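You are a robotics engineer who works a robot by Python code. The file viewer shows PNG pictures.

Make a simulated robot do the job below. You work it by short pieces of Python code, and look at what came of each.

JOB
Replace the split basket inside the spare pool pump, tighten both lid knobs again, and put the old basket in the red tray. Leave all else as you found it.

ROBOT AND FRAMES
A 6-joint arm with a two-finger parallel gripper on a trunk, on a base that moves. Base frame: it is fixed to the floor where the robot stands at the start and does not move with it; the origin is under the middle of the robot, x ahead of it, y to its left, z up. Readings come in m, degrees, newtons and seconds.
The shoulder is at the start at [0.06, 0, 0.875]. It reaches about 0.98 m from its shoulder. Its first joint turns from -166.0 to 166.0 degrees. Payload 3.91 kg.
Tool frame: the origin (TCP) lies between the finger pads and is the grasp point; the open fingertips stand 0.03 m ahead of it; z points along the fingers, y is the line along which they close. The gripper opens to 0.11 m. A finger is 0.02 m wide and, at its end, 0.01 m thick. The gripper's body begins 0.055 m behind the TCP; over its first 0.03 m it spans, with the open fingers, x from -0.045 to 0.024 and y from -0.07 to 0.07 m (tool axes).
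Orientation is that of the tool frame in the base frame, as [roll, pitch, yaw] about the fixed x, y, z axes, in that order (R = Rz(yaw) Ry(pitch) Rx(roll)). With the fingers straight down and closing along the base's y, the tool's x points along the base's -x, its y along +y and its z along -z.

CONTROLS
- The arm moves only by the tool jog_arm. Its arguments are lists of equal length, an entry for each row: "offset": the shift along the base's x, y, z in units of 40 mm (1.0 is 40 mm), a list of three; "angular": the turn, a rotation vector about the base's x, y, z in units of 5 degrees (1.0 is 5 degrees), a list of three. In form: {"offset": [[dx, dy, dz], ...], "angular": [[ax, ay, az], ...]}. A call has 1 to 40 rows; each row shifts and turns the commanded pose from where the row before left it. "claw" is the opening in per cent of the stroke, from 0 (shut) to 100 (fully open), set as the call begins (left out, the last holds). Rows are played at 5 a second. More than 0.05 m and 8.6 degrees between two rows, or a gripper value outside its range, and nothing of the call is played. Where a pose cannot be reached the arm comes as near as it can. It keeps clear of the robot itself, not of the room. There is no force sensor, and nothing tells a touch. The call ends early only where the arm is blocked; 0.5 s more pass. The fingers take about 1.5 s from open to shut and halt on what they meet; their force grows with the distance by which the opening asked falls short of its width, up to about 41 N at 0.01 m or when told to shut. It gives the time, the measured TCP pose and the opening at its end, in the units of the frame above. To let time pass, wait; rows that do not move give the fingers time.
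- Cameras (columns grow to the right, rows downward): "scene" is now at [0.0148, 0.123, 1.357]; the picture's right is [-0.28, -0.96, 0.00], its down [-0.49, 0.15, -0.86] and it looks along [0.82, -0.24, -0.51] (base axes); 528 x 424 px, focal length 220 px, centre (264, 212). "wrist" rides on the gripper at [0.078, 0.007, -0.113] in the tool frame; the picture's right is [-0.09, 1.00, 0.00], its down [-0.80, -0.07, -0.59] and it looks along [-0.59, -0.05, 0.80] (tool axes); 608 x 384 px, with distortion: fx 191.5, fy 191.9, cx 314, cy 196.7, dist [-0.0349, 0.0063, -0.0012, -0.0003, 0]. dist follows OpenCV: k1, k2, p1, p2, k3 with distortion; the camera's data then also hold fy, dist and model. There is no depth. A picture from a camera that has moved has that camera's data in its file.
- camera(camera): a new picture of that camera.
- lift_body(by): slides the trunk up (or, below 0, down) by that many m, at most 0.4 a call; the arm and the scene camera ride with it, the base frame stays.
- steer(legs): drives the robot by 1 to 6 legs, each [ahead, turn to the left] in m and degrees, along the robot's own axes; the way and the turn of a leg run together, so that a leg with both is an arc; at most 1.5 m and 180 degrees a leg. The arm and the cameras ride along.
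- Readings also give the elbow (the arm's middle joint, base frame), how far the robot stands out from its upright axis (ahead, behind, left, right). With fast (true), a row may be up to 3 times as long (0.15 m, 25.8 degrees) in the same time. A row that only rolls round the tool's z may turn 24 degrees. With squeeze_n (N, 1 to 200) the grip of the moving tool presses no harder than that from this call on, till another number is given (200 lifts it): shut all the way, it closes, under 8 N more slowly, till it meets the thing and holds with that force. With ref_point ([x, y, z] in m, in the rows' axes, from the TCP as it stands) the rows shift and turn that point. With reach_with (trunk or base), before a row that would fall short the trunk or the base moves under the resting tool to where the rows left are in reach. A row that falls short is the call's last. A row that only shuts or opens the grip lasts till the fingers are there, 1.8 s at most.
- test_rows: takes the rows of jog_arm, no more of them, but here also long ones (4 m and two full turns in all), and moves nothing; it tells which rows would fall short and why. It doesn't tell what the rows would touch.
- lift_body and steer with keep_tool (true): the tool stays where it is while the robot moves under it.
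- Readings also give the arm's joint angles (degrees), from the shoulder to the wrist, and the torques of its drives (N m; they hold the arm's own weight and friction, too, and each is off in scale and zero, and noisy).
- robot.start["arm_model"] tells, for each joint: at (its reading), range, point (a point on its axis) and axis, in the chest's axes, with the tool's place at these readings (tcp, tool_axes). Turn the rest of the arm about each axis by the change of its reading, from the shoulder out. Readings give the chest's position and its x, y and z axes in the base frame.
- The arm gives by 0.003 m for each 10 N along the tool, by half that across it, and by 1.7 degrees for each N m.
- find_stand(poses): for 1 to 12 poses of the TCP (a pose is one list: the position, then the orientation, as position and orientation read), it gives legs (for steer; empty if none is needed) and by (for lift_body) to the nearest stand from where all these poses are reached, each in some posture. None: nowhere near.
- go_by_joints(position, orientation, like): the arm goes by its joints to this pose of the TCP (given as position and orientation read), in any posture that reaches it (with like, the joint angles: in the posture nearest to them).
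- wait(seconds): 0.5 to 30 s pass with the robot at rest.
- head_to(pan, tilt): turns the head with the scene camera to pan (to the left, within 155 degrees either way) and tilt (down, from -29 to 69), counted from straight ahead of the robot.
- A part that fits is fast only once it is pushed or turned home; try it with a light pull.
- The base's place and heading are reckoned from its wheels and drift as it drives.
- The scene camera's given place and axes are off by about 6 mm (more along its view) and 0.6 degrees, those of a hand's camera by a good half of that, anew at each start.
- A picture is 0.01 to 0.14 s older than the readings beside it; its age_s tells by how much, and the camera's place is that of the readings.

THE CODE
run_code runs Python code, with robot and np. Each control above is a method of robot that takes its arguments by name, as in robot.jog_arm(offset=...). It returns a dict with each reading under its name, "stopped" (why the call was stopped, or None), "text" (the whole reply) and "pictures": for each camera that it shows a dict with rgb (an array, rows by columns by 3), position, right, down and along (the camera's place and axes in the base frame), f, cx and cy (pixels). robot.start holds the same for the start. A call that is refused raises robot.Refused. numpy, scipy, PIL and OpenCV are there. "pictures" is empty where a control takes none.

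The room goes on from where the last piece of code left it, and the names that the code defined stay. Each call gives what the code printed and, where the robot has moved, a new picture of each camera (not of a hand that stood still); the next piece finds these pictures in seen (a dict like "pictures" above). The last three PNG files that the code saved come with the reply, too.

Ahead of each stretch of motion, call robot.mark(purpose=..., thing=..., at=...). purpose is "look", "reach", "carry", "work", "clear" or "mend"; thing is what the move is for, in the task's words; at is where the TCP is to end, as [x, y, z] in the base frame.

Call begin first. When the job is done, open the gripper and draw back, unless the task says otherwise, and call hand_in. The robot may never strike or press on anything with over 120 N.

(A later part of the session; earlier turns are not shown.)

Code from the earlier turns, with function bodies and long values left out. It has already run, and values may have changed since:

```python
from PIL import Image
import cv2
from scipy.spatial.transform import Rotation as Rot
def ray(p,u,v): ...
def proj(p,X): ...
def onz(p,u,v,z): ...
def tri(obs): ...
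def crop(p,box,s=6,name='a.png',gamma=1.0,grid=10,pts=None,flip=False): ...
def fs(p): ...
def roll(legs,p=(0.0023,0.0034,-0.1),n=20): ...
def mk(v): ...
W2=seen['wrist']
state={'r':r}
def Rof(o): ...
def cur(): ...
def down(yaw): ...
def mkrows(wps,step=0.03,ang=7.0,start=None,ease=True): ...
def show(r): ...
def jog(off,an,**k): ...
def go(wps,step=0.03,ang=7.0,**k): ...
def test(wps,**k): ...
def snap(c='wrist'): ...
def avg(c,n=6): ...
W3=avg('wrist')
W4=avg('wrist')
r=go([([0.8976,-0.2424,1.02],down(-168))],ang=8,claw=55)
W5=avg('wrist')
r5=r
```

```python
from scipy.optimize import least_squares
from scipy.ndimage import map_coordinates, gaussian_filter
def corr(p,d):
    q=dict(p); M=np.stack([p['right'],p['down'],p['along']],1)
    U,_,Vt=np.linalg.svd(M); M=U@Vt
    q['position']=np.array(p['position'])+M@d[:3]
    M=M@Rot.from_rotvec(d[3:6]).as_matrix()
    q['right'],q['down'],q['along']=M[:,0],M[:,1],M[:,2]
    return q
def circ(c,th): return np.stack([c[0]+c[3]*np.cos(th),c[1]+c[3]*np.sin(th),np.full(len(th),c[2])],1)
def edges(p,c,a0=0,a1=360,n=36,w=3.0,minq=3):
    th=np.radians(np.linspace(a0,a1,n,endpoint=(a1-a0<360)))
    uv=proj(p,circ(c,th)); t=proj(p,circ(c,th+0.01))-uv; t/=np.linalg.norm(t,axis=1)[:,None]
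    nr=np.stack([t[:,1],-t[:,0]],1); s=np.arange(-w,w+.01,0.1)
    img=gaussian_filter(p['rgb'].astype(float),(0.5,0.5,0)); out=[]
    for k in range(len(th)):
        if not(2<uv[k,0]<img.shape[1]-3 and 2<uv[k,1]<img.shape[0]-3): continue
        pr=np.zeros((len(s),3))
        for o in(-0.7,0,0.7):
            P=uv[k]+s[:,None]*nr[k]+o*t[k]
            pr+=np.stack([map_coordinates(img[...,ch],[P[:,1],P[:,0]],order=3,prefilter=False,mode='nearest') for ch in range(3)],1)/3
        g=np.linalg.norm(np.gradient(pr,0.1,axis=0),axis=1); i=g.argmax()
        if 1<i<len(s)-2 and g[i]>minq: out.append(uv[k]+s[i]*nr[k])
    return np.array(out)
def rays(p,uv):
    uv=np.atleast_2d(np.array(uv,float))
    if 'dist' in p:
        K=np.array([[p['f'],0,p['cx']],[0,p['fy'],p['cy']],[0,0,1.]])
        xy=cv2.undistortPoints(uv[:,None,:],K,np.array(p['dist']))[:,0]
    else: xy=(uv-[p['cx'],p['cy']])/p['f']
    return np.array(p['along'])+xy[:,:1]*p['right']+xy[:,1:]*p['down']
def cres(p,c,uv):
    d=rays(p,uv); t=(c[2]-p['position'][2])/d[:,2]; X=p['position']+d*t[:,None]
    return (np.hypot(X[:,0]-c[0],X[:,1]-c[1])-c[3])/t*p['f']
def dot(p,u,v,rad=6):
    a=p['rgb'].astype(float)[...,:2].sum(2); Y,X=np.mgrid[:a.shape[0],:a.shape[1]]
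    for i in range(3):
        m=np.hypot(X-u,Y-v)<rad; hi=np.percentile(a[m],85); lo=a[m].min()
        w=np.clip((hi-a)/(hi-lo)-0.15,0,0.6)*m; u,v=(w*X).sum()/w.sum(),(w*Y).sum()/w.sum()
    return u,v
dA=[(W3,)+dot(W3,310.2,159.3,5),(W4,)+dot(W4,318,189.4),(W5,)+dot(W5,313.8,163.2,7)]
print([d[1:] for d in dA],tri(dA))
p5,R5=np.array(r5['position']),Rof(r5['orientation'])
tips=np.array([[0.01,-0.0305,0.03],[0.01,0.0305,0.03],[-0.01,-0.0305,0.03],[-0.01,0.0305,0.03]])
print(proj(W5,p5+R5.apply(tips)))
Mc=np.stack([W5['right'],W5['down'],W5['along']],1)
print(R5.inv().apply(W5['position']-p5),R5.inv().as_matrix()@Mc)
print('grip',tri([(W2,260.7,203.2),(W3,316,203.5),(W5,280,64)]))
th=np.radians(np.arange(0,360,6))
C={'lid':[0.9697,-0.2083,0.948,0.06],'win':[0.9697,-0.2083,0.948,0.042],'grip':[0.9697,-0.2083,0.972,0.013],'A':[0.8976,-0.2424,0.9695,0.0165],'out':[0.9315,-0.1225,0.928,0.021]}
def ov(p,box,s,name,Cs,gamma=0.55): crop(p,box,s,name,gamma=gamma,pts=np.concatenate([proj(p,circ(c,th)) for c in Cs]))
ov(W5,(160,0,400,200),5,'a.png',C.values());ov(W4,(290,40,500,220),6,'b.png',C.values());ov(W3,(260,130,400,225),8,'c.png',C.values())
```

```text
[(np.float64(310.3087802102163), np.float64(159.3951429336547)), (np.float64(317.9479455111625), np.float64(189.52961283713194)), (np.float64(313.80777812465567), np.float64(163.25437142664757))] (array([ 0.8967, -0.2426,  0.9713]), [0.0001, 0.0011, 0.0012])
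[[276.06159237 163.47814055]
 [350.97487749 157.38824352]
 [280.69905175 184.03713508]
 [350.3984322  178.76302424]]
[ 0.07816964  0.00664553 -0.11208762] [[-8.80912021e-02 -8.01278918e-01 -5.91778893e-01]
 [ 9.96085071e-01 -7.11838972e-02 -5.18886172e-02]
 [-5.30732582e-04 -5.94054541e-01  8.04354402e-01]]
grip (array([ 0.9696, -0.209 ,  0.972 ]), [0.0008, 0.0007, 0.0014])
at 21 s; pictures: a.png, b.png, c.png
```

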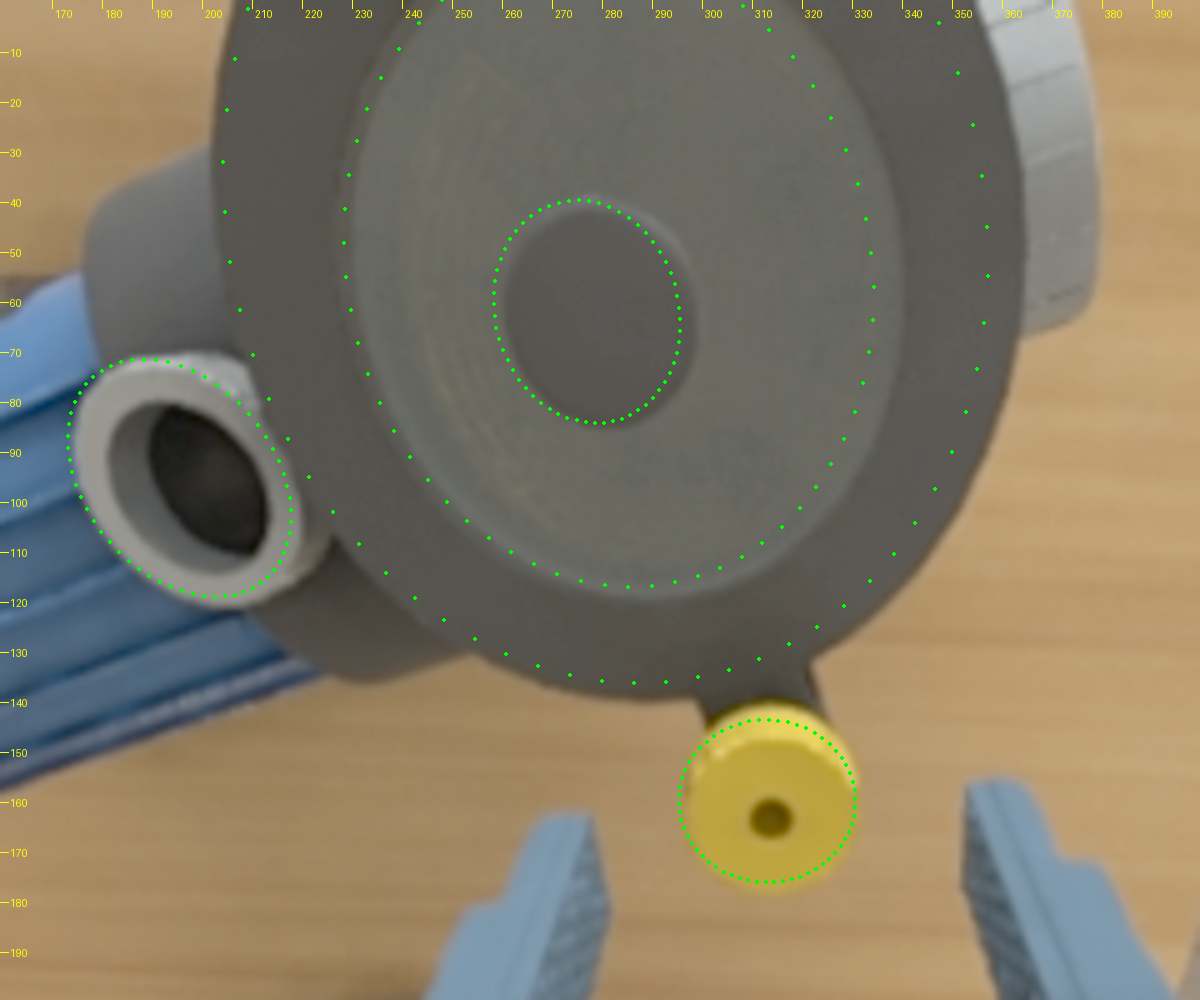

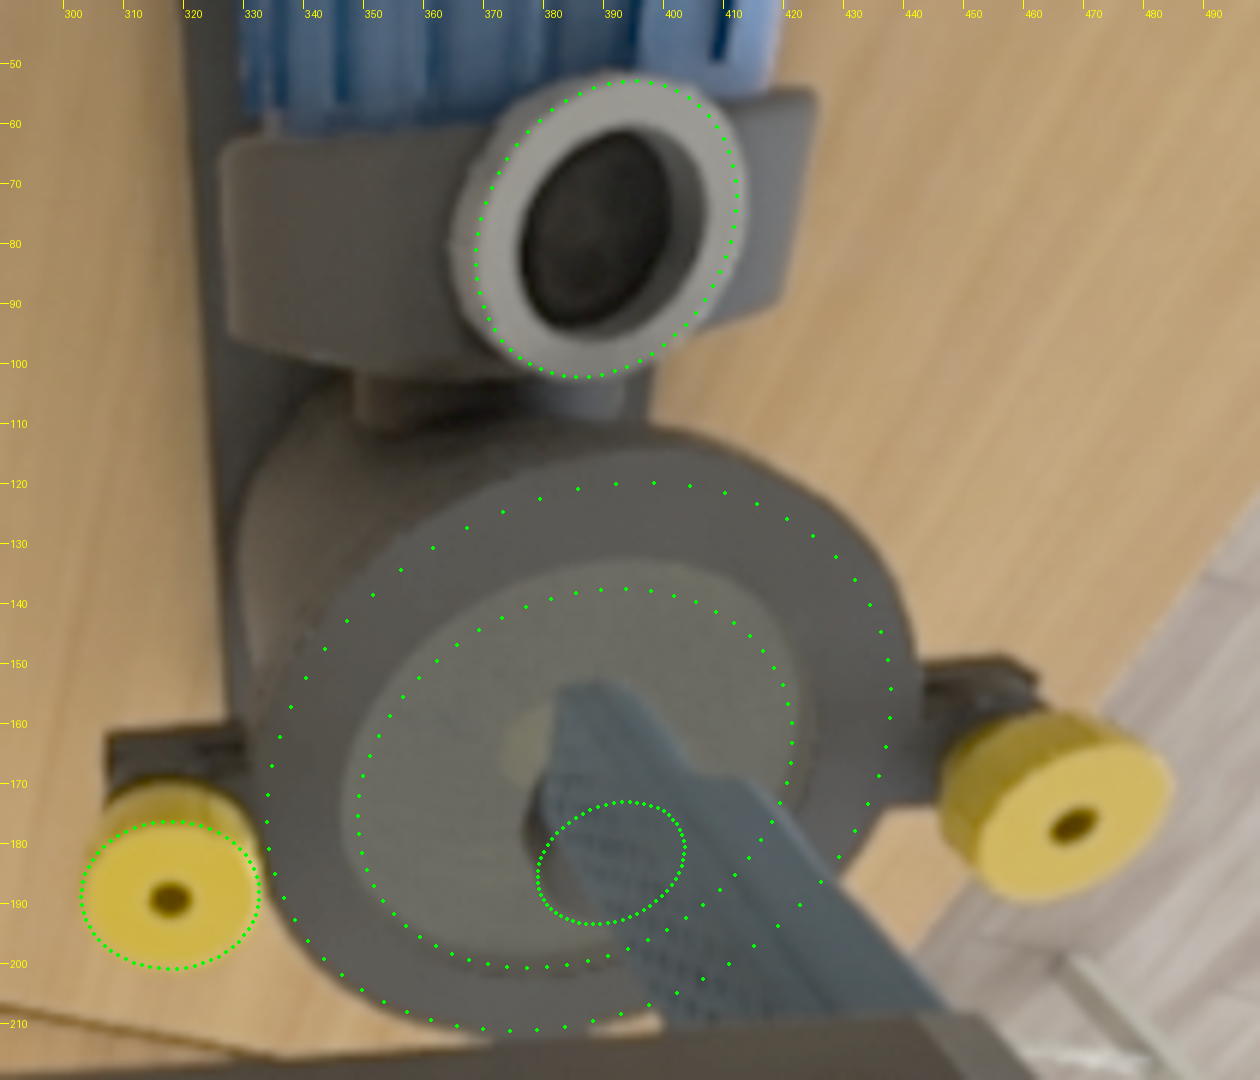

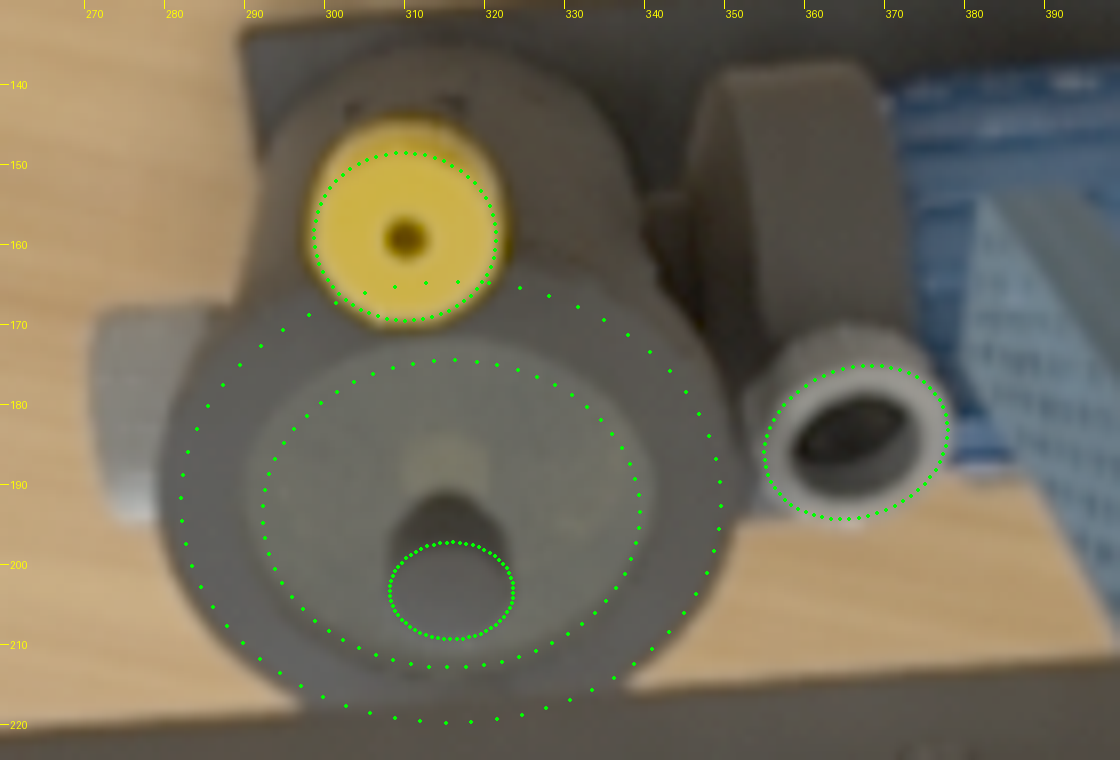

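```python
C={'lid':[0.9697,-0.2090,0.944,0.064],'win':[0.9697,-0.209,0.944,0.045],'grip':[0.9697,-0.209,0.972,0.013],'out':[0.9315,-0.1228,0.928,0.0215],'outi':[0.9315,-0.1228,0.928,0.015]}
V={'2':W2,'3':W3,'4':W4,'5':W5}
spec=[('lid','5',215,320),('lid','5',150,190),('lid','4',230,290),('lid','4',330,365),('lid','3',-40,-5),('lid','3',55,70),('lid','2',-60,0),('lid','2',55,100),
 ('win','3',110,290),('win','4',30,210),('win','2',100,210),
 ('grip','5',60,290),('grip','3',-60,110),
 ('out','4',-20,120),('out','5',20,210),('out','3',-40,100),('outi','4',0,360),('outi','5',0,360),('outi','3',0,360),('outi','2',0,360)]
ptsobs={'A':[('3',310.31,159.40),('4',317.95,189.53),('5',313.81,163.25)]}
fing=[((0.01,-0.03045,0.03),(277.8,162)),((0.01,0.03045,0.03),(352.8,156.3)),((-0.01,-0.03045,0.03),(282,181.5)),((-0.01,0.03045,0.03),(351.7,177))]
names=list(C); x=np.concatenate([np.zeros(6),np.zeros(24),np.concatenate([C[k] for k in names]),[0.8967,-0.2426,0.9713]])
def unpack(x):
    Vs={k:corr(corr(V[k],x[:6]),x[6+6*i:12+6*i]) for i,k in enumerate(V)}
    Cs={k:x[30+4*i:34+4*i] for i,k in enumerate(names)}
    return Vs,Cs,x[-3:]
def res(x,E):
    Vs,Cs,A=unpack(x); o=[]
    for (c,v,a,b),uv in zip(spec,E):
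        if len(uv): o.append(cres(Vs[v],Cs[c],uv)/0.6)
    for v,u,w in ptsobs['A']: o.append((proj(Vs[v],A)[0]-[u,w])/0.15)
    for t,uv in fing: o.append((proj(corr(W5,x[:6]),p5+R5.apply(t))[0]-uv)/1.0)
    o.append(x[:3]/0.003);o.append(x[3:6]/np.radians(0.35))
    o.append((x[6:30].reshape(4,6)/([0.0003]*3+[np.radians(0.06)]*3)).ravel())
    return np.concatenate(o)
for it in range(3):
    Vs,Cs,A=unpack(x)
    E=[edges(Vs[v],Cs[c],a,b,n=max(5,int((b-a)/12)),w=[3,2,1.5][it],minq=1.5) for c,v,a,b in spec]
    sol=least_squares(res,x,args=(E,),loss='soft_l1',x_scale=0.001); x=sol.x
Vs,Cs,A=unpack(x); D=x[:6].copy()
print('mount',D[:3].round(4),np.degrees(D[3:]).round(2)); print({k:v.round(4) for k,v in Cs.items()},A.round(4))
sd=np.sqrt(np.diag(np.linalg.inv(sol.jac.T@sol.jac))); print(sd[:6].round(4),sd[30:].round(4))
for s_,uv in zip(spec,E): print(s_,len(uv),np.abs(cres(Vs[s_[1]],Cs[s_[0]],uv)).mean().round(2) if len(uv) else '')
print([ (proj(corr(W5,D),p5+R5.apply(t))[0]-uv).round(1) for t,uv in fing])
B=onz(Vs['4'],*dot(W4,468.4,177.2,7),A[2]);print('B',B,(A+B)/2,np.linalg.norm(A-B))
ov(Vs['5'],(160,0,400,200),5,'a.png',list(Cs.values())+[[*A,0.016],[A[0],A[1],A[2]-0.016,0.016]]);ov(Vs['4'],(290,40,500,220),6,'b.png',list(Cs.values())+[[*A,0.016],[*B,0.016],[B[0],B[1],B[2]-0.016,0.016]])
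```

```text
mount [-0.001   0.0022 -0.001 ] [ 0.29  0.   -0.07]
{'lid': array([ 0.9697, -0.2088,  0.9462,  0.0652]), 'win': array([ 0.9695, -0.2089,  0.9461,  0.0456]), 'grip': array([ 0.9696, -0.21  ,  0.9797,  0.013 ]), 'out': array([ 0.9309, -0.1236,  0.9307,  0.0219]), 'outi': array([ 0.9308, -0.1233,  0.9313,  0.0153])} [ 0.8961 -0.2424  0.9736]
[0.0006 0.0007 0.0014 0.0024 0.0027 0.0035] [0.0007 0.0006 0.0017 0.0006 0.0009 0.0006 0.0017 0.0004 0.0007 0.0006
 0.0015 0.0002 0.0006 0.0008 0.0015 0.0003 0.0006 0.0008 0.0013 0.0001
 0.0004 0.0004 0.0012]
('lid', '5', 215, 320) 7 0.16
('lid', '5', 150, 190) 5 0.11
('lid', '4', 230, 290) 5 0.2
('lid', '4', 330, 365) 1 0.34
('lid', '3', -40, -5) 4 0.58
('lid', '3', 55, 70) 4 0.27
('lid', '2', -60, 0) 5 0.12
('lid', '2', 55, 100) 5 0.44
('win', '3', 110, 290) 13 0.22
('win', '4', 30, 210) 14 0.4
('win', '2', 100, 210) 8 0.13
('grip', '5', 60, 290) 19 0.16
('grip', '3', -60, 110) 10 0.44
('out', '4', -20, 120) 11 0.15
('out', '5', 20, 210) 15 0.08
('out', '3', -40, 100) 3 0.14
('outi', '4', 0, 360) 30 0.1
('outi', '5', 0, 360) 30 0.12
('outi', '3', 0, 360) 30 0.18
('outi', '2', 0, 360) 30 0.35
[array([-0.2, -0.1]), array([-0.9, -0.4]), array([0.1, 1. ]), array([-0.4,  0.3])]
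B [ 1.04330066 -0.17495744  0.97357812] [ 0.96969329 -0.20869879  0.97357812] 0.16194472452906147
at 21 s; pictures: a.png, b.png
```

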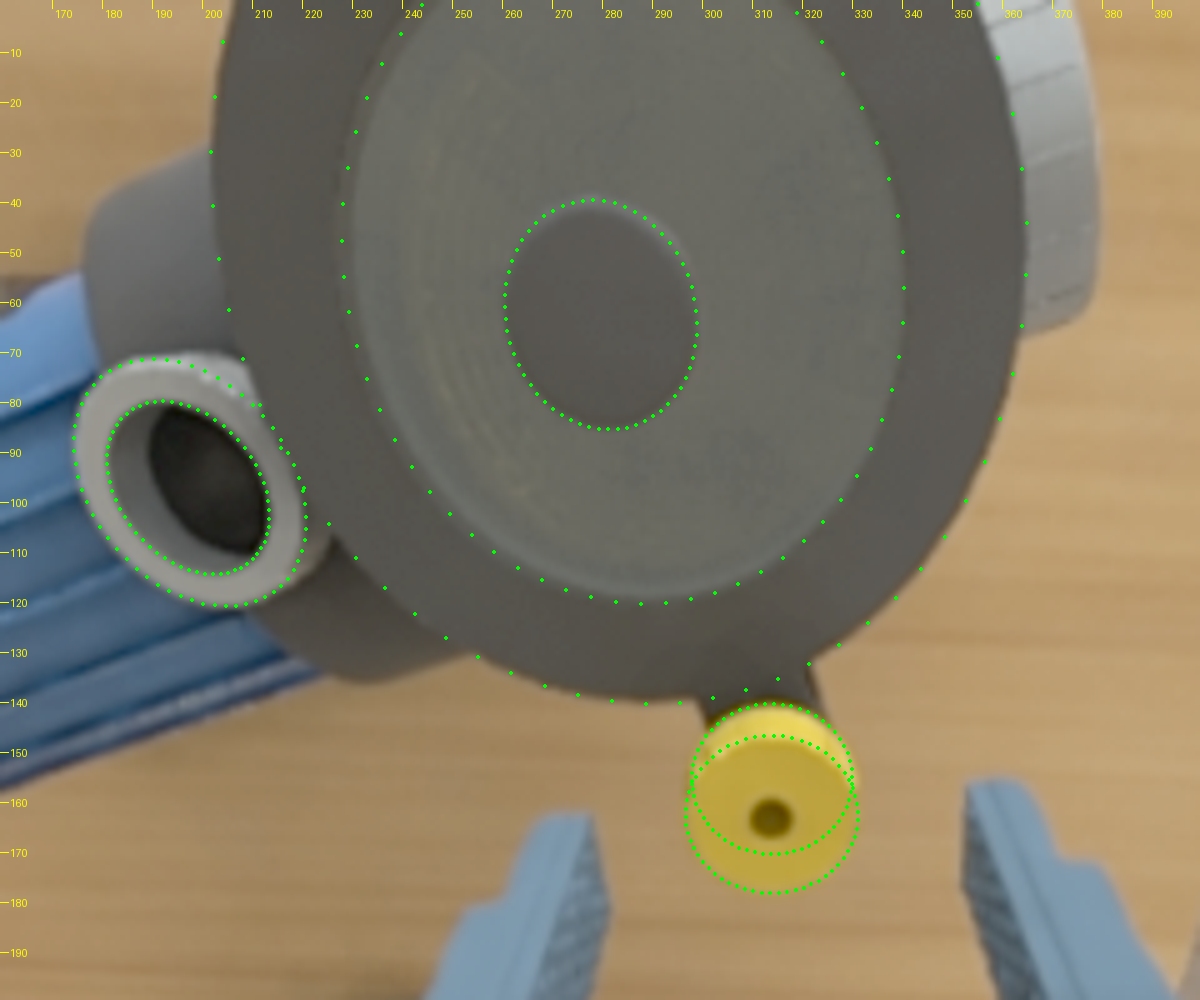

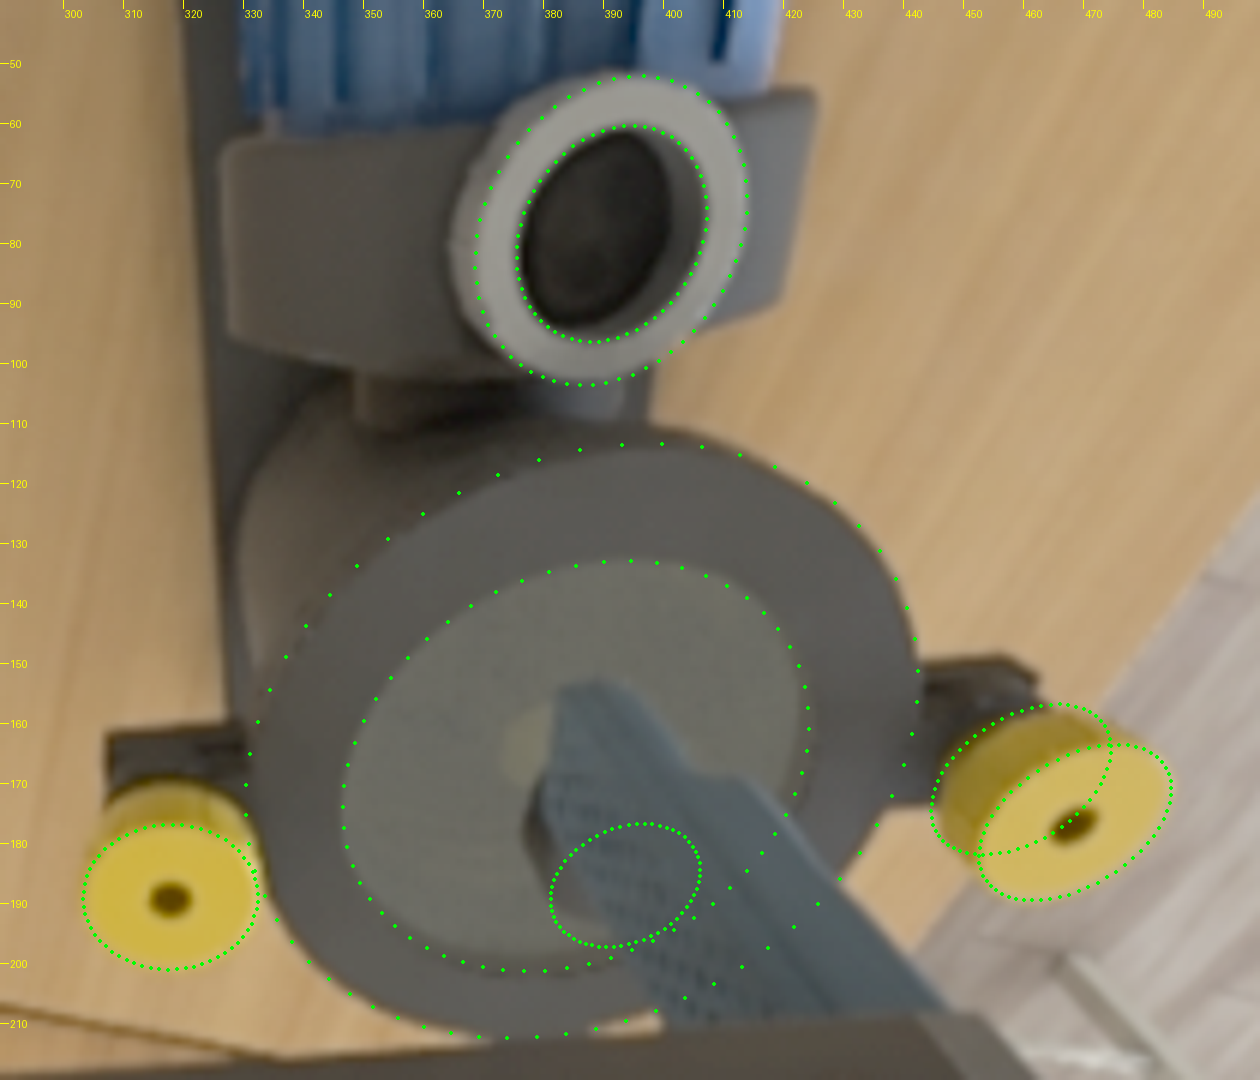

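```python
Mt=R5.inv().as_matrix()@Mc; tt=R5.inv().apply(W5['position']-p5)
def toolof(p):
    M=np.stack([p['right'],p['down'],p['along']],1); R=Rot.from_matrix(M@np.linalg.inv(Mt))
    return np.array(p['position'])-R.apply(tt),R
for w in(W2,W3,W4,W5):
    a,b=toolof(w); print(a.round(4),b.as_euler('xyz',degrees=True).round(2))
state['cmd']=(np.array([0.8983,-0.2441,1.0211]), down(-168)*Rof([-179.9,0,113.7]).inv()*down(-66))
print(state['cmd'][1].as_euler('xyz',degrees=True))
def cur(): return state['cmd']
def jog(off,an,**k):
    r=robot.jog_arm(offset=off,angular=an,**k); state['r']=r
    p,R=state['cmd']
    for o,a in zip(off,an): p=p+np.array(o)*0.04; R=Rot.from_rotvec(np.radians(np.array(a)*5))*R
    if r['stopped']: p,R=np.array(r['position']),Rof(r['orientation']); print(r['text'])
    state['cmd']=(p,R); show(r); print('   err mm',((np.array(r['position'])-p)*1000).round(1),'deg',np.degrees((Rof(r['orientation'])*R.inv()).as_rotvec()).round(2)); return r
def grip(claw,**k): return jog([[0,0,0]],[[0,0,0]],claw=claw,**k)
def wav(n=4): return corr(avg('wrist',n),D)
robot.mark(purpose='reach',thing='near lid knob',at=[0.8961,-0.2424,0.984])
r=go([([0.8961,-0.2424,0.984],down(-178))],step=0.012)
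W6=wav()
print(onz(W6,*dot(W6,*proj(W6,A)[0],8),A[2]))
ov(W6,(240,110,390,230),8,'a.png',[[*A,0.016]])
```

```text
[ 0.7222 -0.0582  1.2729] [-1.7977e+02 -4.0000e-02 -1.7538e+02]
[ 0.8552 -0.2506  1.1126] [-1.7989e+02 -9.0000e-02 -1.5604e+02]
[ 0.8803 -0.2041  1.0338] [-1.7988e+02  1.5000e-01  1.1388e+02]
[ 0.8984 -0.2437  1.0213] [-1.798e+02 -1.000e-01  1.220e+01]
[1.79900001e+02 5.23596117e-04 1.22999995e+01]
{'clock': 22.5, 'position': [0.8961, -0.2417, 0.9831], 'orientation': [-179.9, 0.2, 1.7], 'finger_gap': 0.0609, 'joint angles': [13.0, 38.7, 0.0, 92.2, 0.3, 49.2, 169.7], 'joint torques': [-0.1, -20.64, 0.1, -7.62, 0.04, -0.06, -0.04], 'stopped': None}
   err mm [ 0.   0.7 -0.9] deg [ 0.09  0.2  -0.3 ]
[ 0.89756868 -0.24245068  0.97357812]
at 23 s; pictures: scene, wrist, a.png
```

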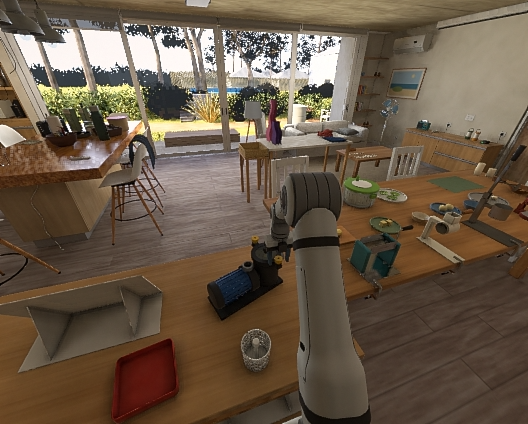

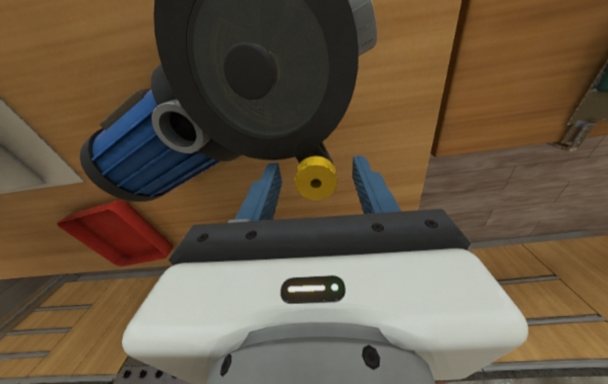

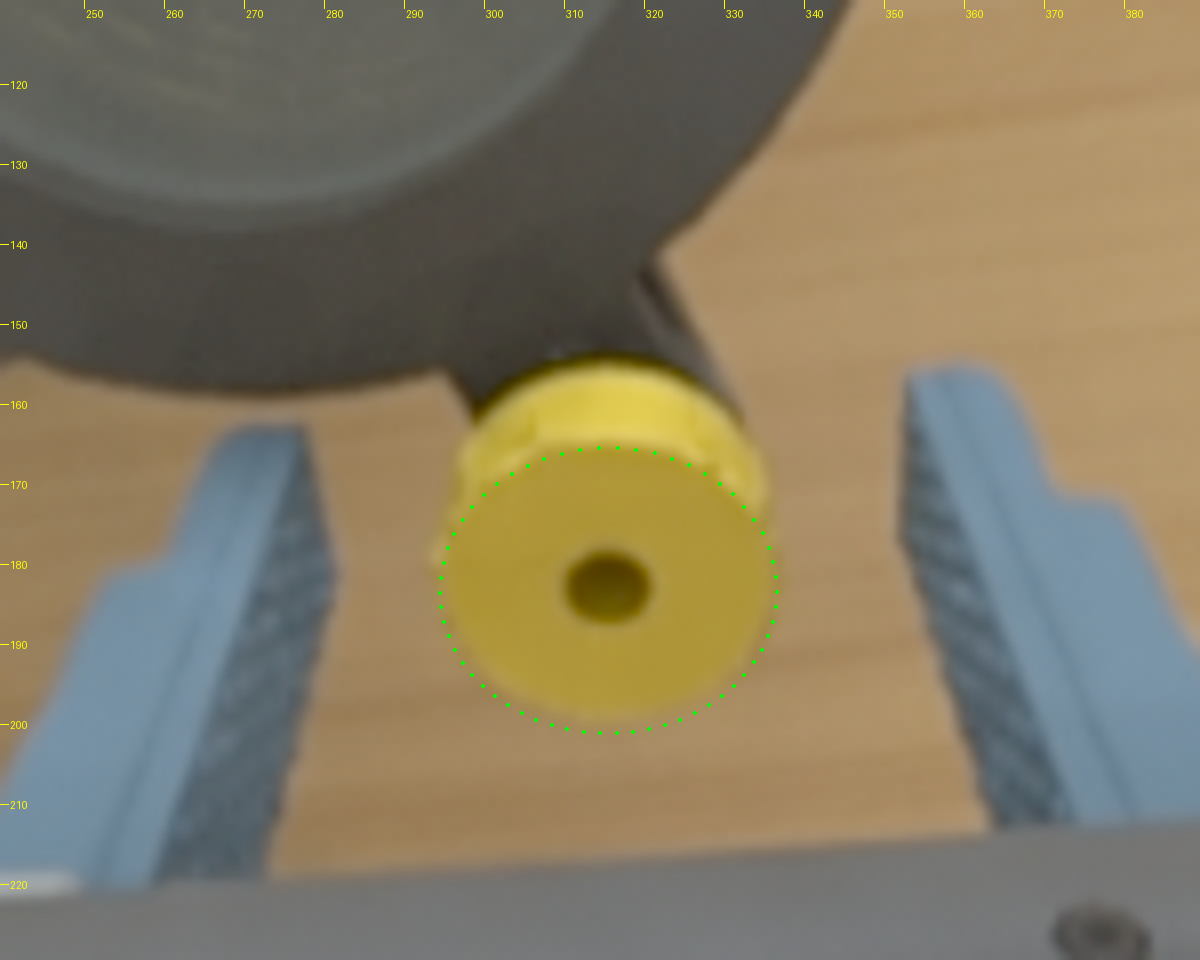

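```python
def turn(deg,per=15,**k):
    n=int(np.ceil(abs(deg)/per))+1
    w=np.ones(n); 
    if n>3: w[0]=w[-1]=0.5
    a=w/w.sum()*deg
    return jog([[0,0,0]]*n,[[0,0,float(v)/5] for v in a],**k)
robot.mark(purpose='work',thing='near lid knob',at=[0.8961,-0.2424,0.984])
r=grip(0)
W7=wav()
r=turn(110,per=12)
W8=wav()
print(robot.camera(camera='wrist')['text'])
for W in (W7,W8):
    u=dot(W,*proj(W,A)[0],8); print(u,onz(W,*u,A[2]))
ov(W7,(240,110,390,230),8,'a.png',[[*A,0.016]]);ov(W8,(240,110,390,230),8,'b.png',[[*A,0.016]])
```

```text
{'clock': 23.5, 'position': [0.8971, -0.2433, 0.9832], 'orientation': [-179.9, 0.2, 1.7], 'finger_gap': 0.0295, 'joint angles': [13.0, 38.7, 0.0, 92.1, 0.3, 49.4, 169.7], 'joint torques': [0.57, -20.23, 0.11, -7.68, -0.05, -0.25, -0.04], 'stopped': None}
   err mm [ 1.  -0.9 -0.8] deg [ 0.09  0.2  -0.3 ]
{'clock': 26.1, 'position': [0.8954, -0.2415, 0.9838], 'orientation': [-179.7, 0.2, 112.1], 'finger_gap': 0.0295, 'joint angles': [12.8, 38.6, 0.0, 92.2, -0.2, 49.4, 59.9], 'joint torques': [1.75, -21.89, 0.14, -9.22, -0.44, -0.62, -0.04], 'stopped': None}
   err mm [-0.7  0.9 -0.2] deg [-0.3  0.2  0.1]
taken
(np.float64(316.29592957593945), np.float64(182.5328062874205)) [ 0.89662206 -0.24443308  0.97357812]
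(np.float64(316.0293432039895), np.float64(182.41032853105693)) [ 0.89692028 -0.24215424  0.97357812]
at 26 s; pictures: scene, wrist, a.png, b.png
```

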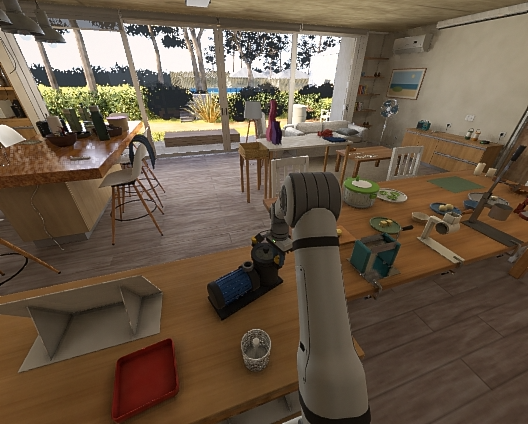

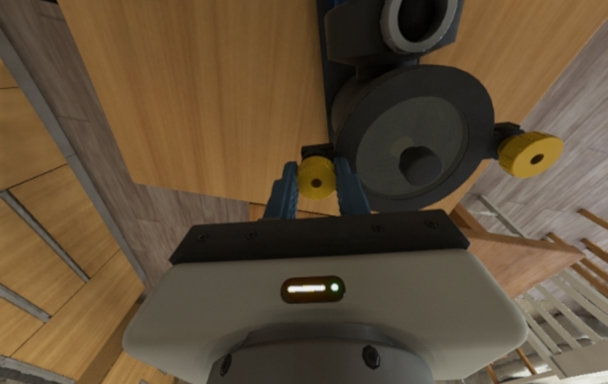

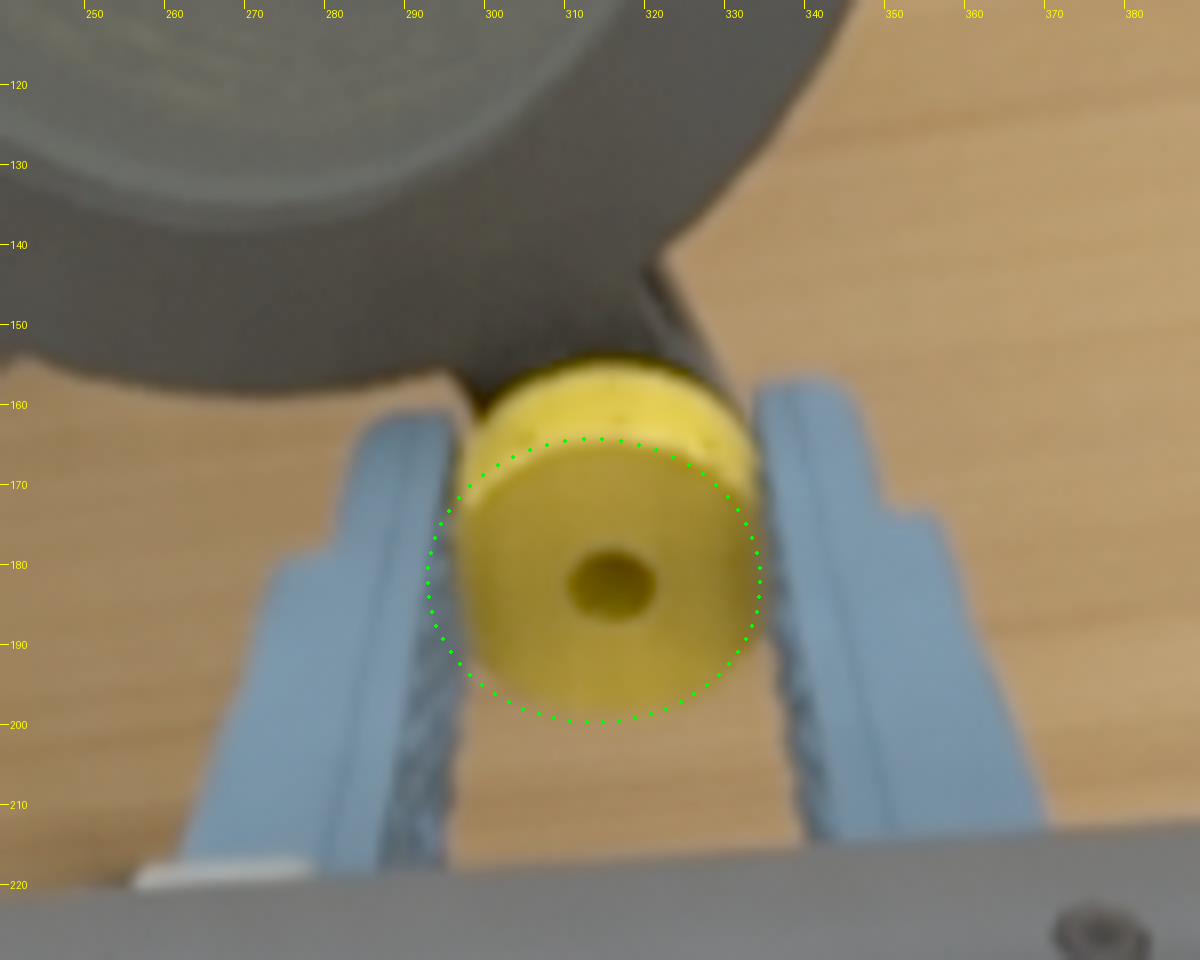

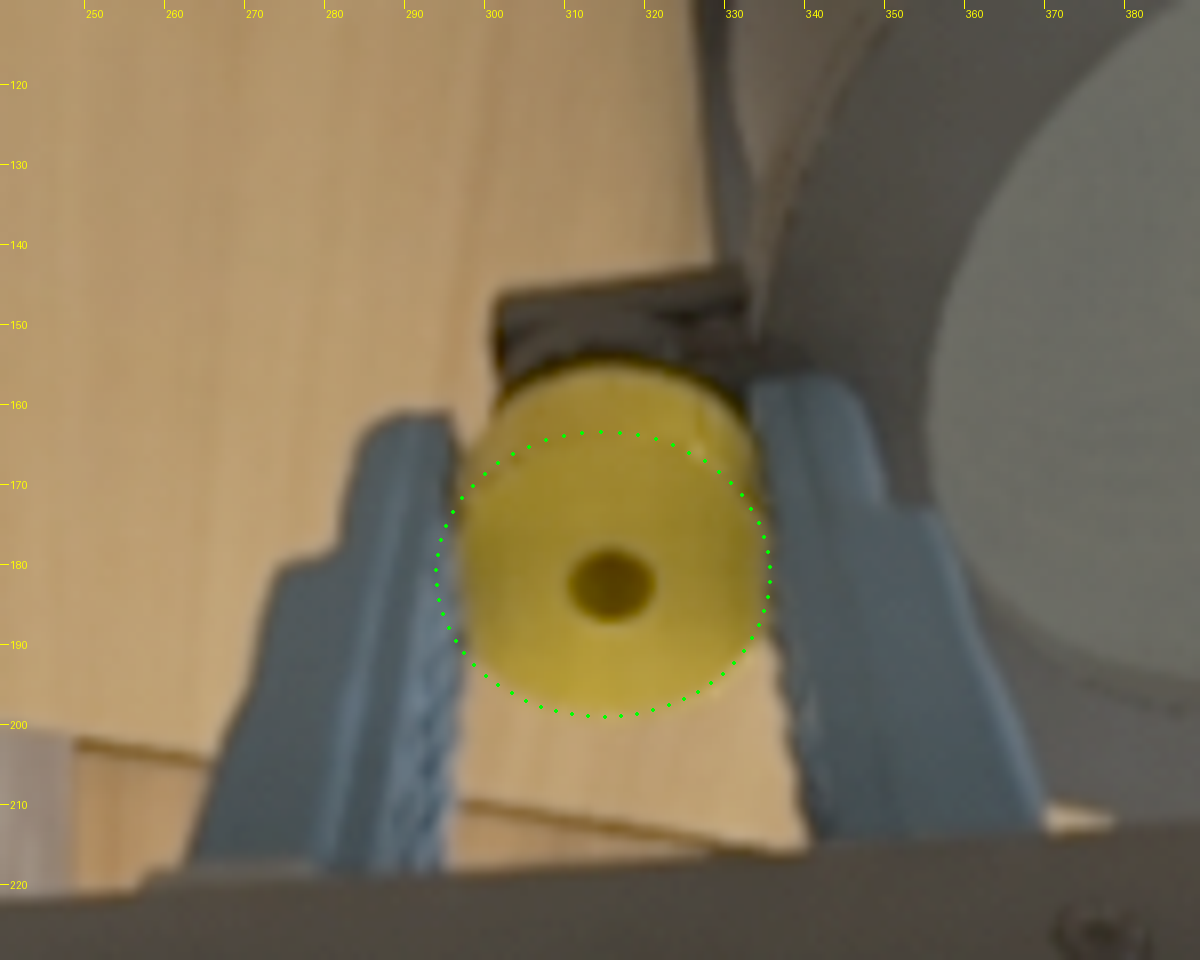

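```python
r=turn(225,per=15)
W9=wav()
p,R=cur()
r=go([(p+[0,0,0.005],None)],step=0.0025)
W10=wav()
for W in (W9,W10):
    u=dot(W,316,182.5,8); print(u,onz(W,*u,A[2]))
ov(W9,(240,110,390,230),8,'a.png',[[*A,0.0155]]);ov(W10,(240,110,390,230),8,'b.png',[[*A,0.0155]])
```

```text
{'clock': 29.7, 'position': [0.8965, -0.2425, 0.9847], 'orientation': [-179.7, 0.2, -22.8], 'finger_gap': 0.0295, 'joint angles': [13.0, 38.6, 0.0, 92.1, 0.3, 49.3, -165.7], 'joint torques': [-1.91, -19.2, 0.08, -7.41, 0.56, -0.24, -0.03], 'stopped': None}
   err mm [ 0.4 -0.1  0.7] deg [0.35 0.07 0.2 ]
{'clock': 30.7, 'position': [0.8965, -0.2425, 0.9847], 'orientation': [-179.7, 0.2, -22.9], 'finger_gap': 0.0295, 'joint angles': [13.0, 38.4, 0.0, 92.3, 0.3, 49.3, -165.6], 'joint torques': [-0.13, -25.93, -0.02, -10.91, 0.1, -0.23, 0.06], 'stopped': None}
   err mm [ 0.4 -0.1 -4.3] deg [0.35 0.07 0.1 ]
(np.float64(315.97043135435996), np.float64(182.80365839517626)) [ 0.89538106 -0.24298047  0.97357812]
(np.float64(315.9598140725355), np.float64(182.84188162363787)) [ 0.89531984 -0.24302705  0.97357812]
at 31 s; pictures: scene, wrist, a.png, b.png
```

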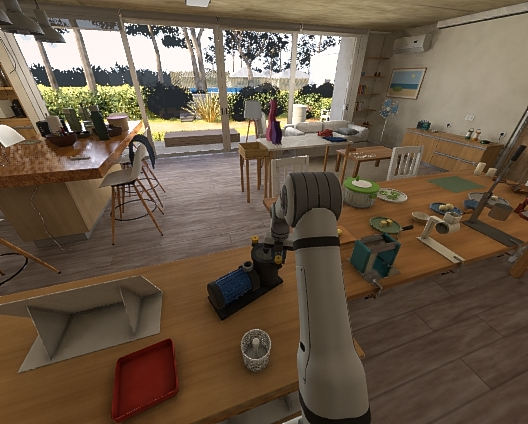

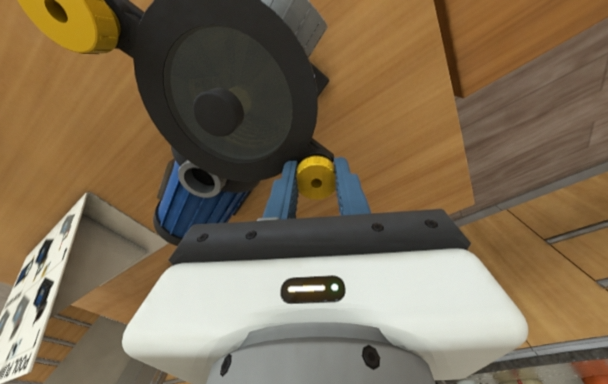

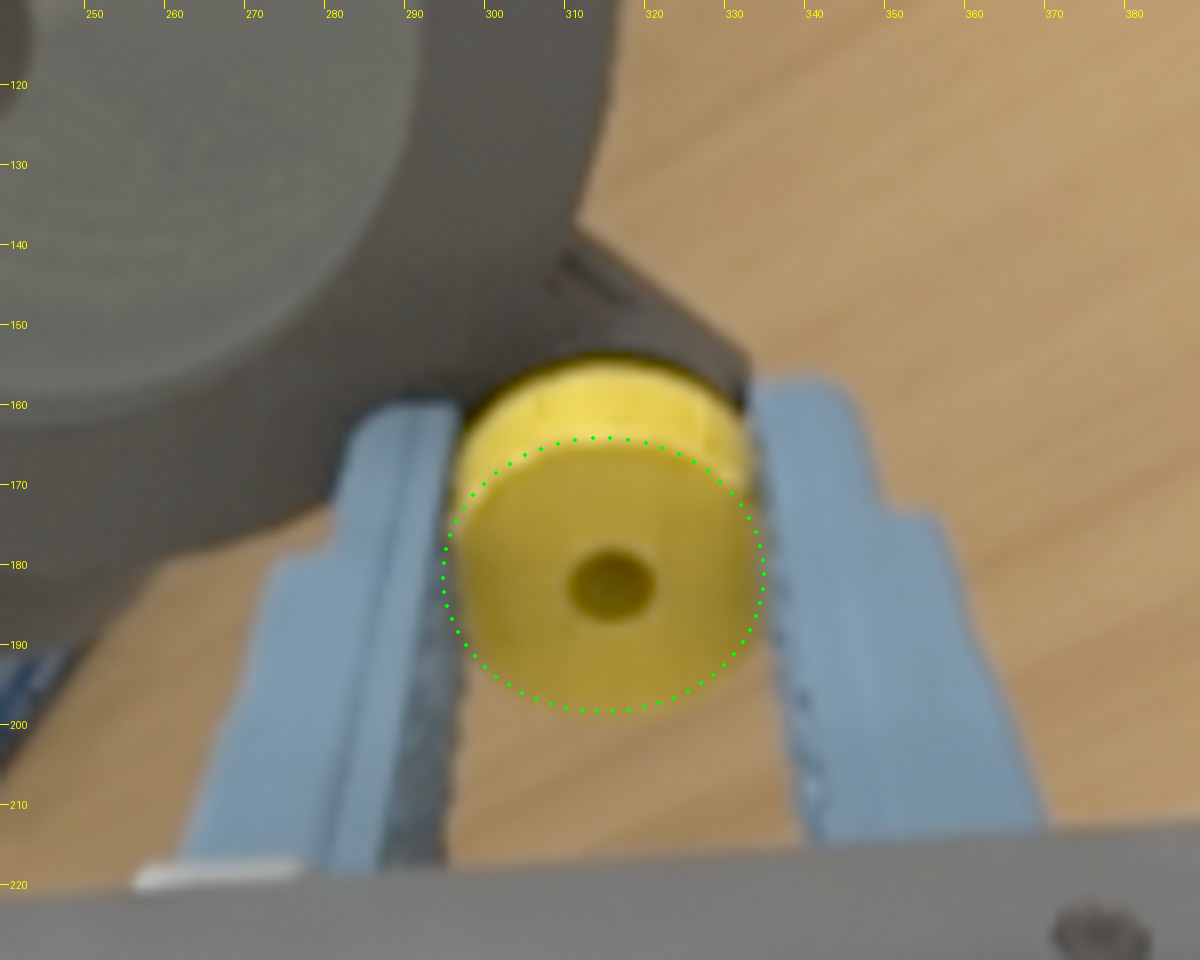

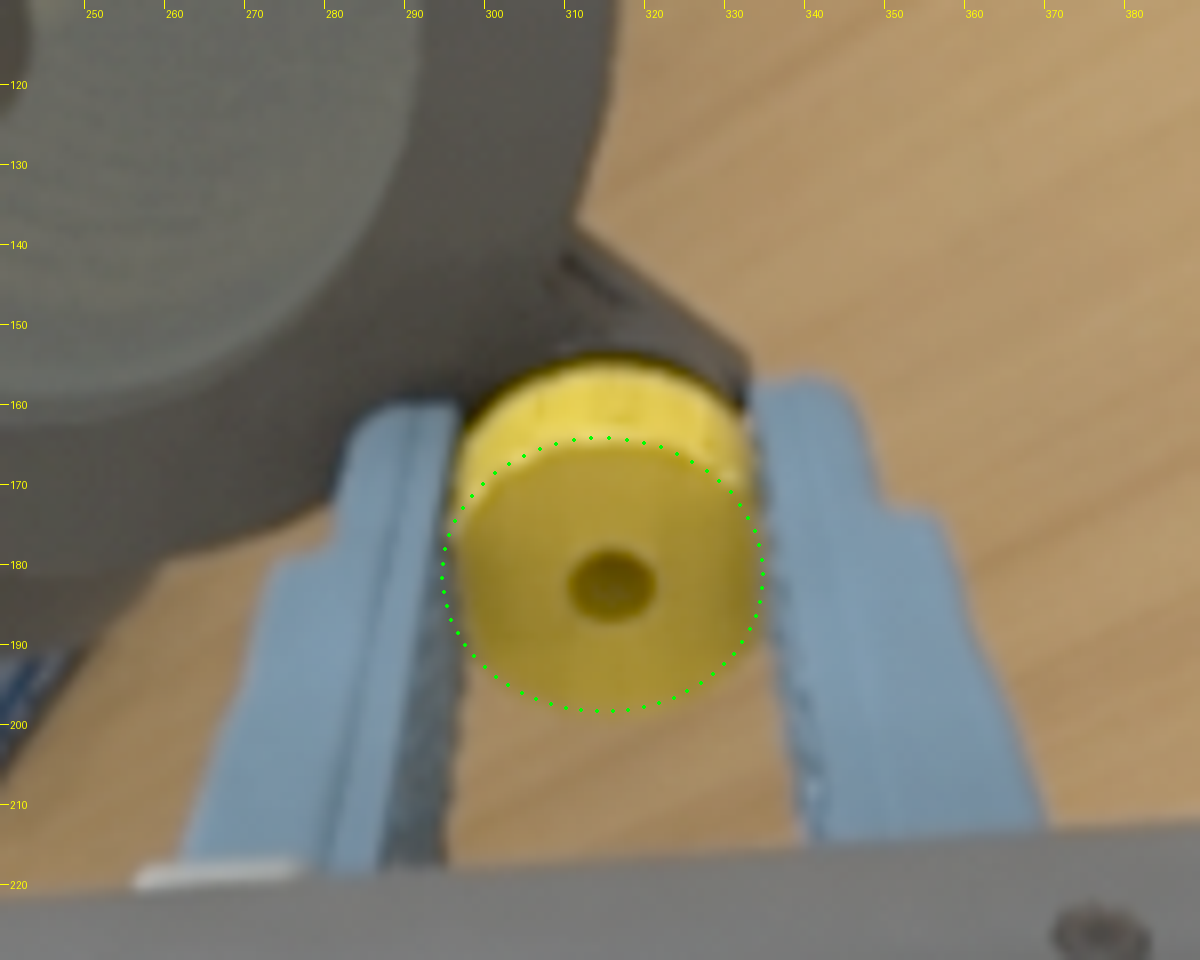

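```python
Wb=avg('wrist',10)
im=Image.fromarray(Wb['rgb']).crop((0,185,110,384)).rotate(180).resize((110*6,199*6),Image.BICUBIC); im.save('a.png')
print('corner',tri([(corr(W2,D),406,175),(corr(Wb,D),87,194)]))
for W,u,v in [(W2,406,175),(W2,590,166)]: print([onz(corr(W,D),u,v,z).round(3) for z in (0.9,0.95,1.0)])
crop(Wb,(0,0,160,100),8,'b.png',gamma=0.5)
```

```text
corner (array([0.9939, 0.2749, 0.7729]), [0.0018, 0.0018])
[array([0.923, 0.207, 0.9  ]), array([0.895, 0.18 , 0.95 ]), array([0.866, 0.152, 1.   ])]
[array([0.894, 0.747, 0.9  ]), array([0.869, 0.664, 0.95 ]), array([0.843, 0.582, 1.   ])]
at 31 s; pictures: a.png, b.png
```

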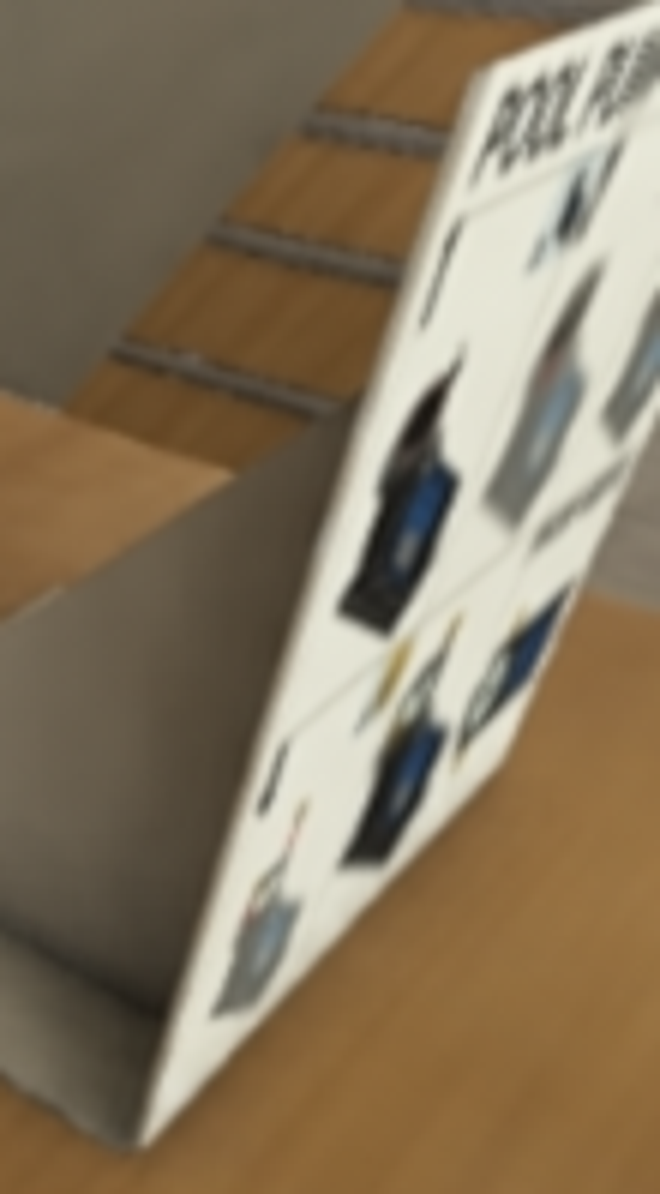

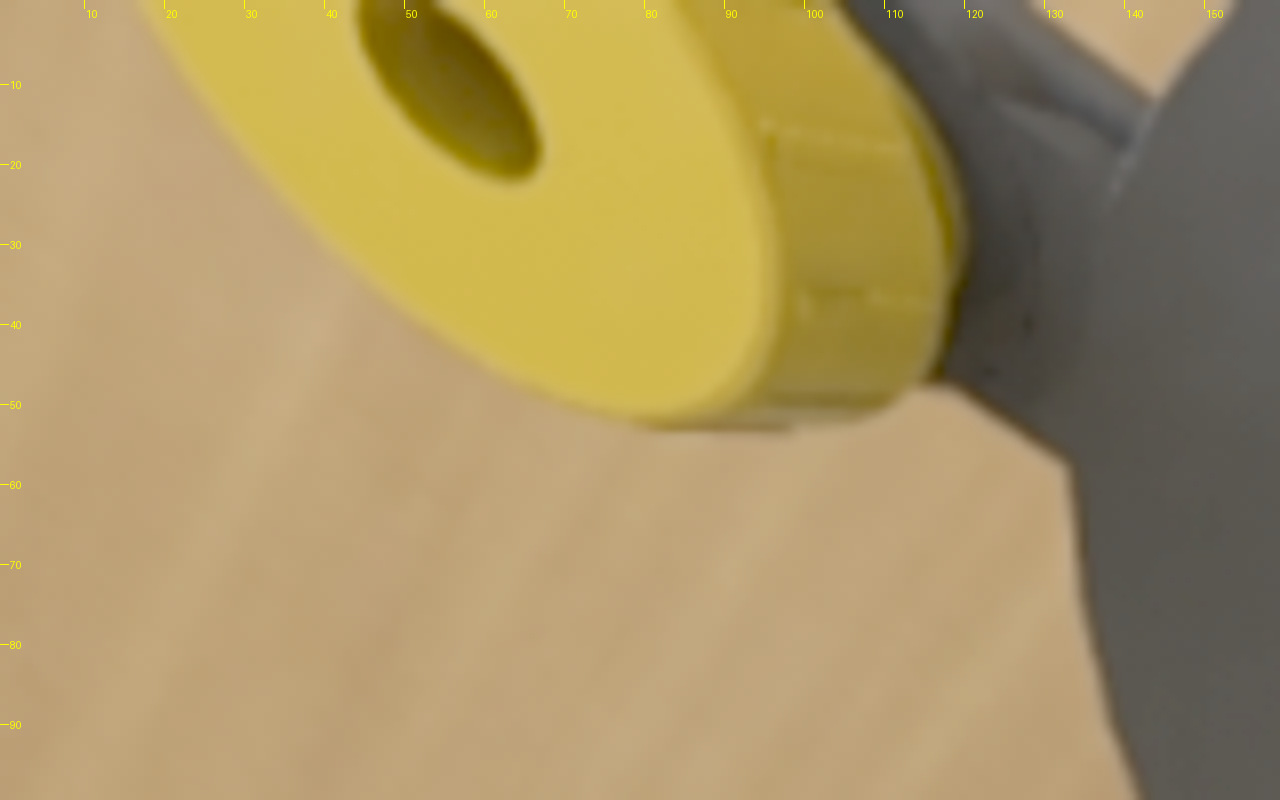

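```python
Wc=corr(Wb,D)
BL=onz(Wc,86,193.5,0.788);BR=onz(Wc,25.5,256,0.788);print(BL,BR)
ex=(BR-BL);Lb=np.linalg.norm(ex);ex/=Lb
o,d=ray(Wc,30.5,372); t=((BL-o)@ex)/(d@ex); TL=o+t*d; print(TL,Lb,np.linalg.norm(TL-BL))
def rect(W,name,BL=BL,BR=BR,TL=TL,w=1200,h=700):
    U,Vv=np.meshgrid(np.linspace(-0.03,1.05,w),np.linspace(1.03,-0.03,h))
    X=BL+U.reshape(-1,1)*(BR-BL)+Vv.reshape(-1,1)*(TL-BL)
    Xc=X-W['position']; c=np.stack([Xc@W['right'],Xc@W['down'],Xc@W['along']],1)
    xn,yn=c[:,0]/c[:,2],c[:,1]/c[:,2];r2=xn**2+yn**2;k1,k2,p1,p2,_=W['dist']
    f=1+k1*r2+k2*r2**2
    u=W['cx']+W['f']*(xn*f+2*p1*xn*yn+p2*(r2+2*xn*xn));v=W['cy']+W['fy']*(yn*f+p1*(r2+2*yn*yn)+2*p2*xn*yn)
    Image.fromarray(cv2.remap(W['rgb'],u.reshape(h,w).astype('f4'),v.reshape(h,w).astype('f4'),cv2.INTER_CUBIC)).save(name)
rect(Wc,'a.png')
```

```text
[0.99298039 0.24759897 0.788     ] [0.95934526 0.6500468  0.788     ]
[0.8435009  0.23510601 1.04150938] 0.4038509327361359 0.2945627206225353
at 31 s; pictures: a.png
```

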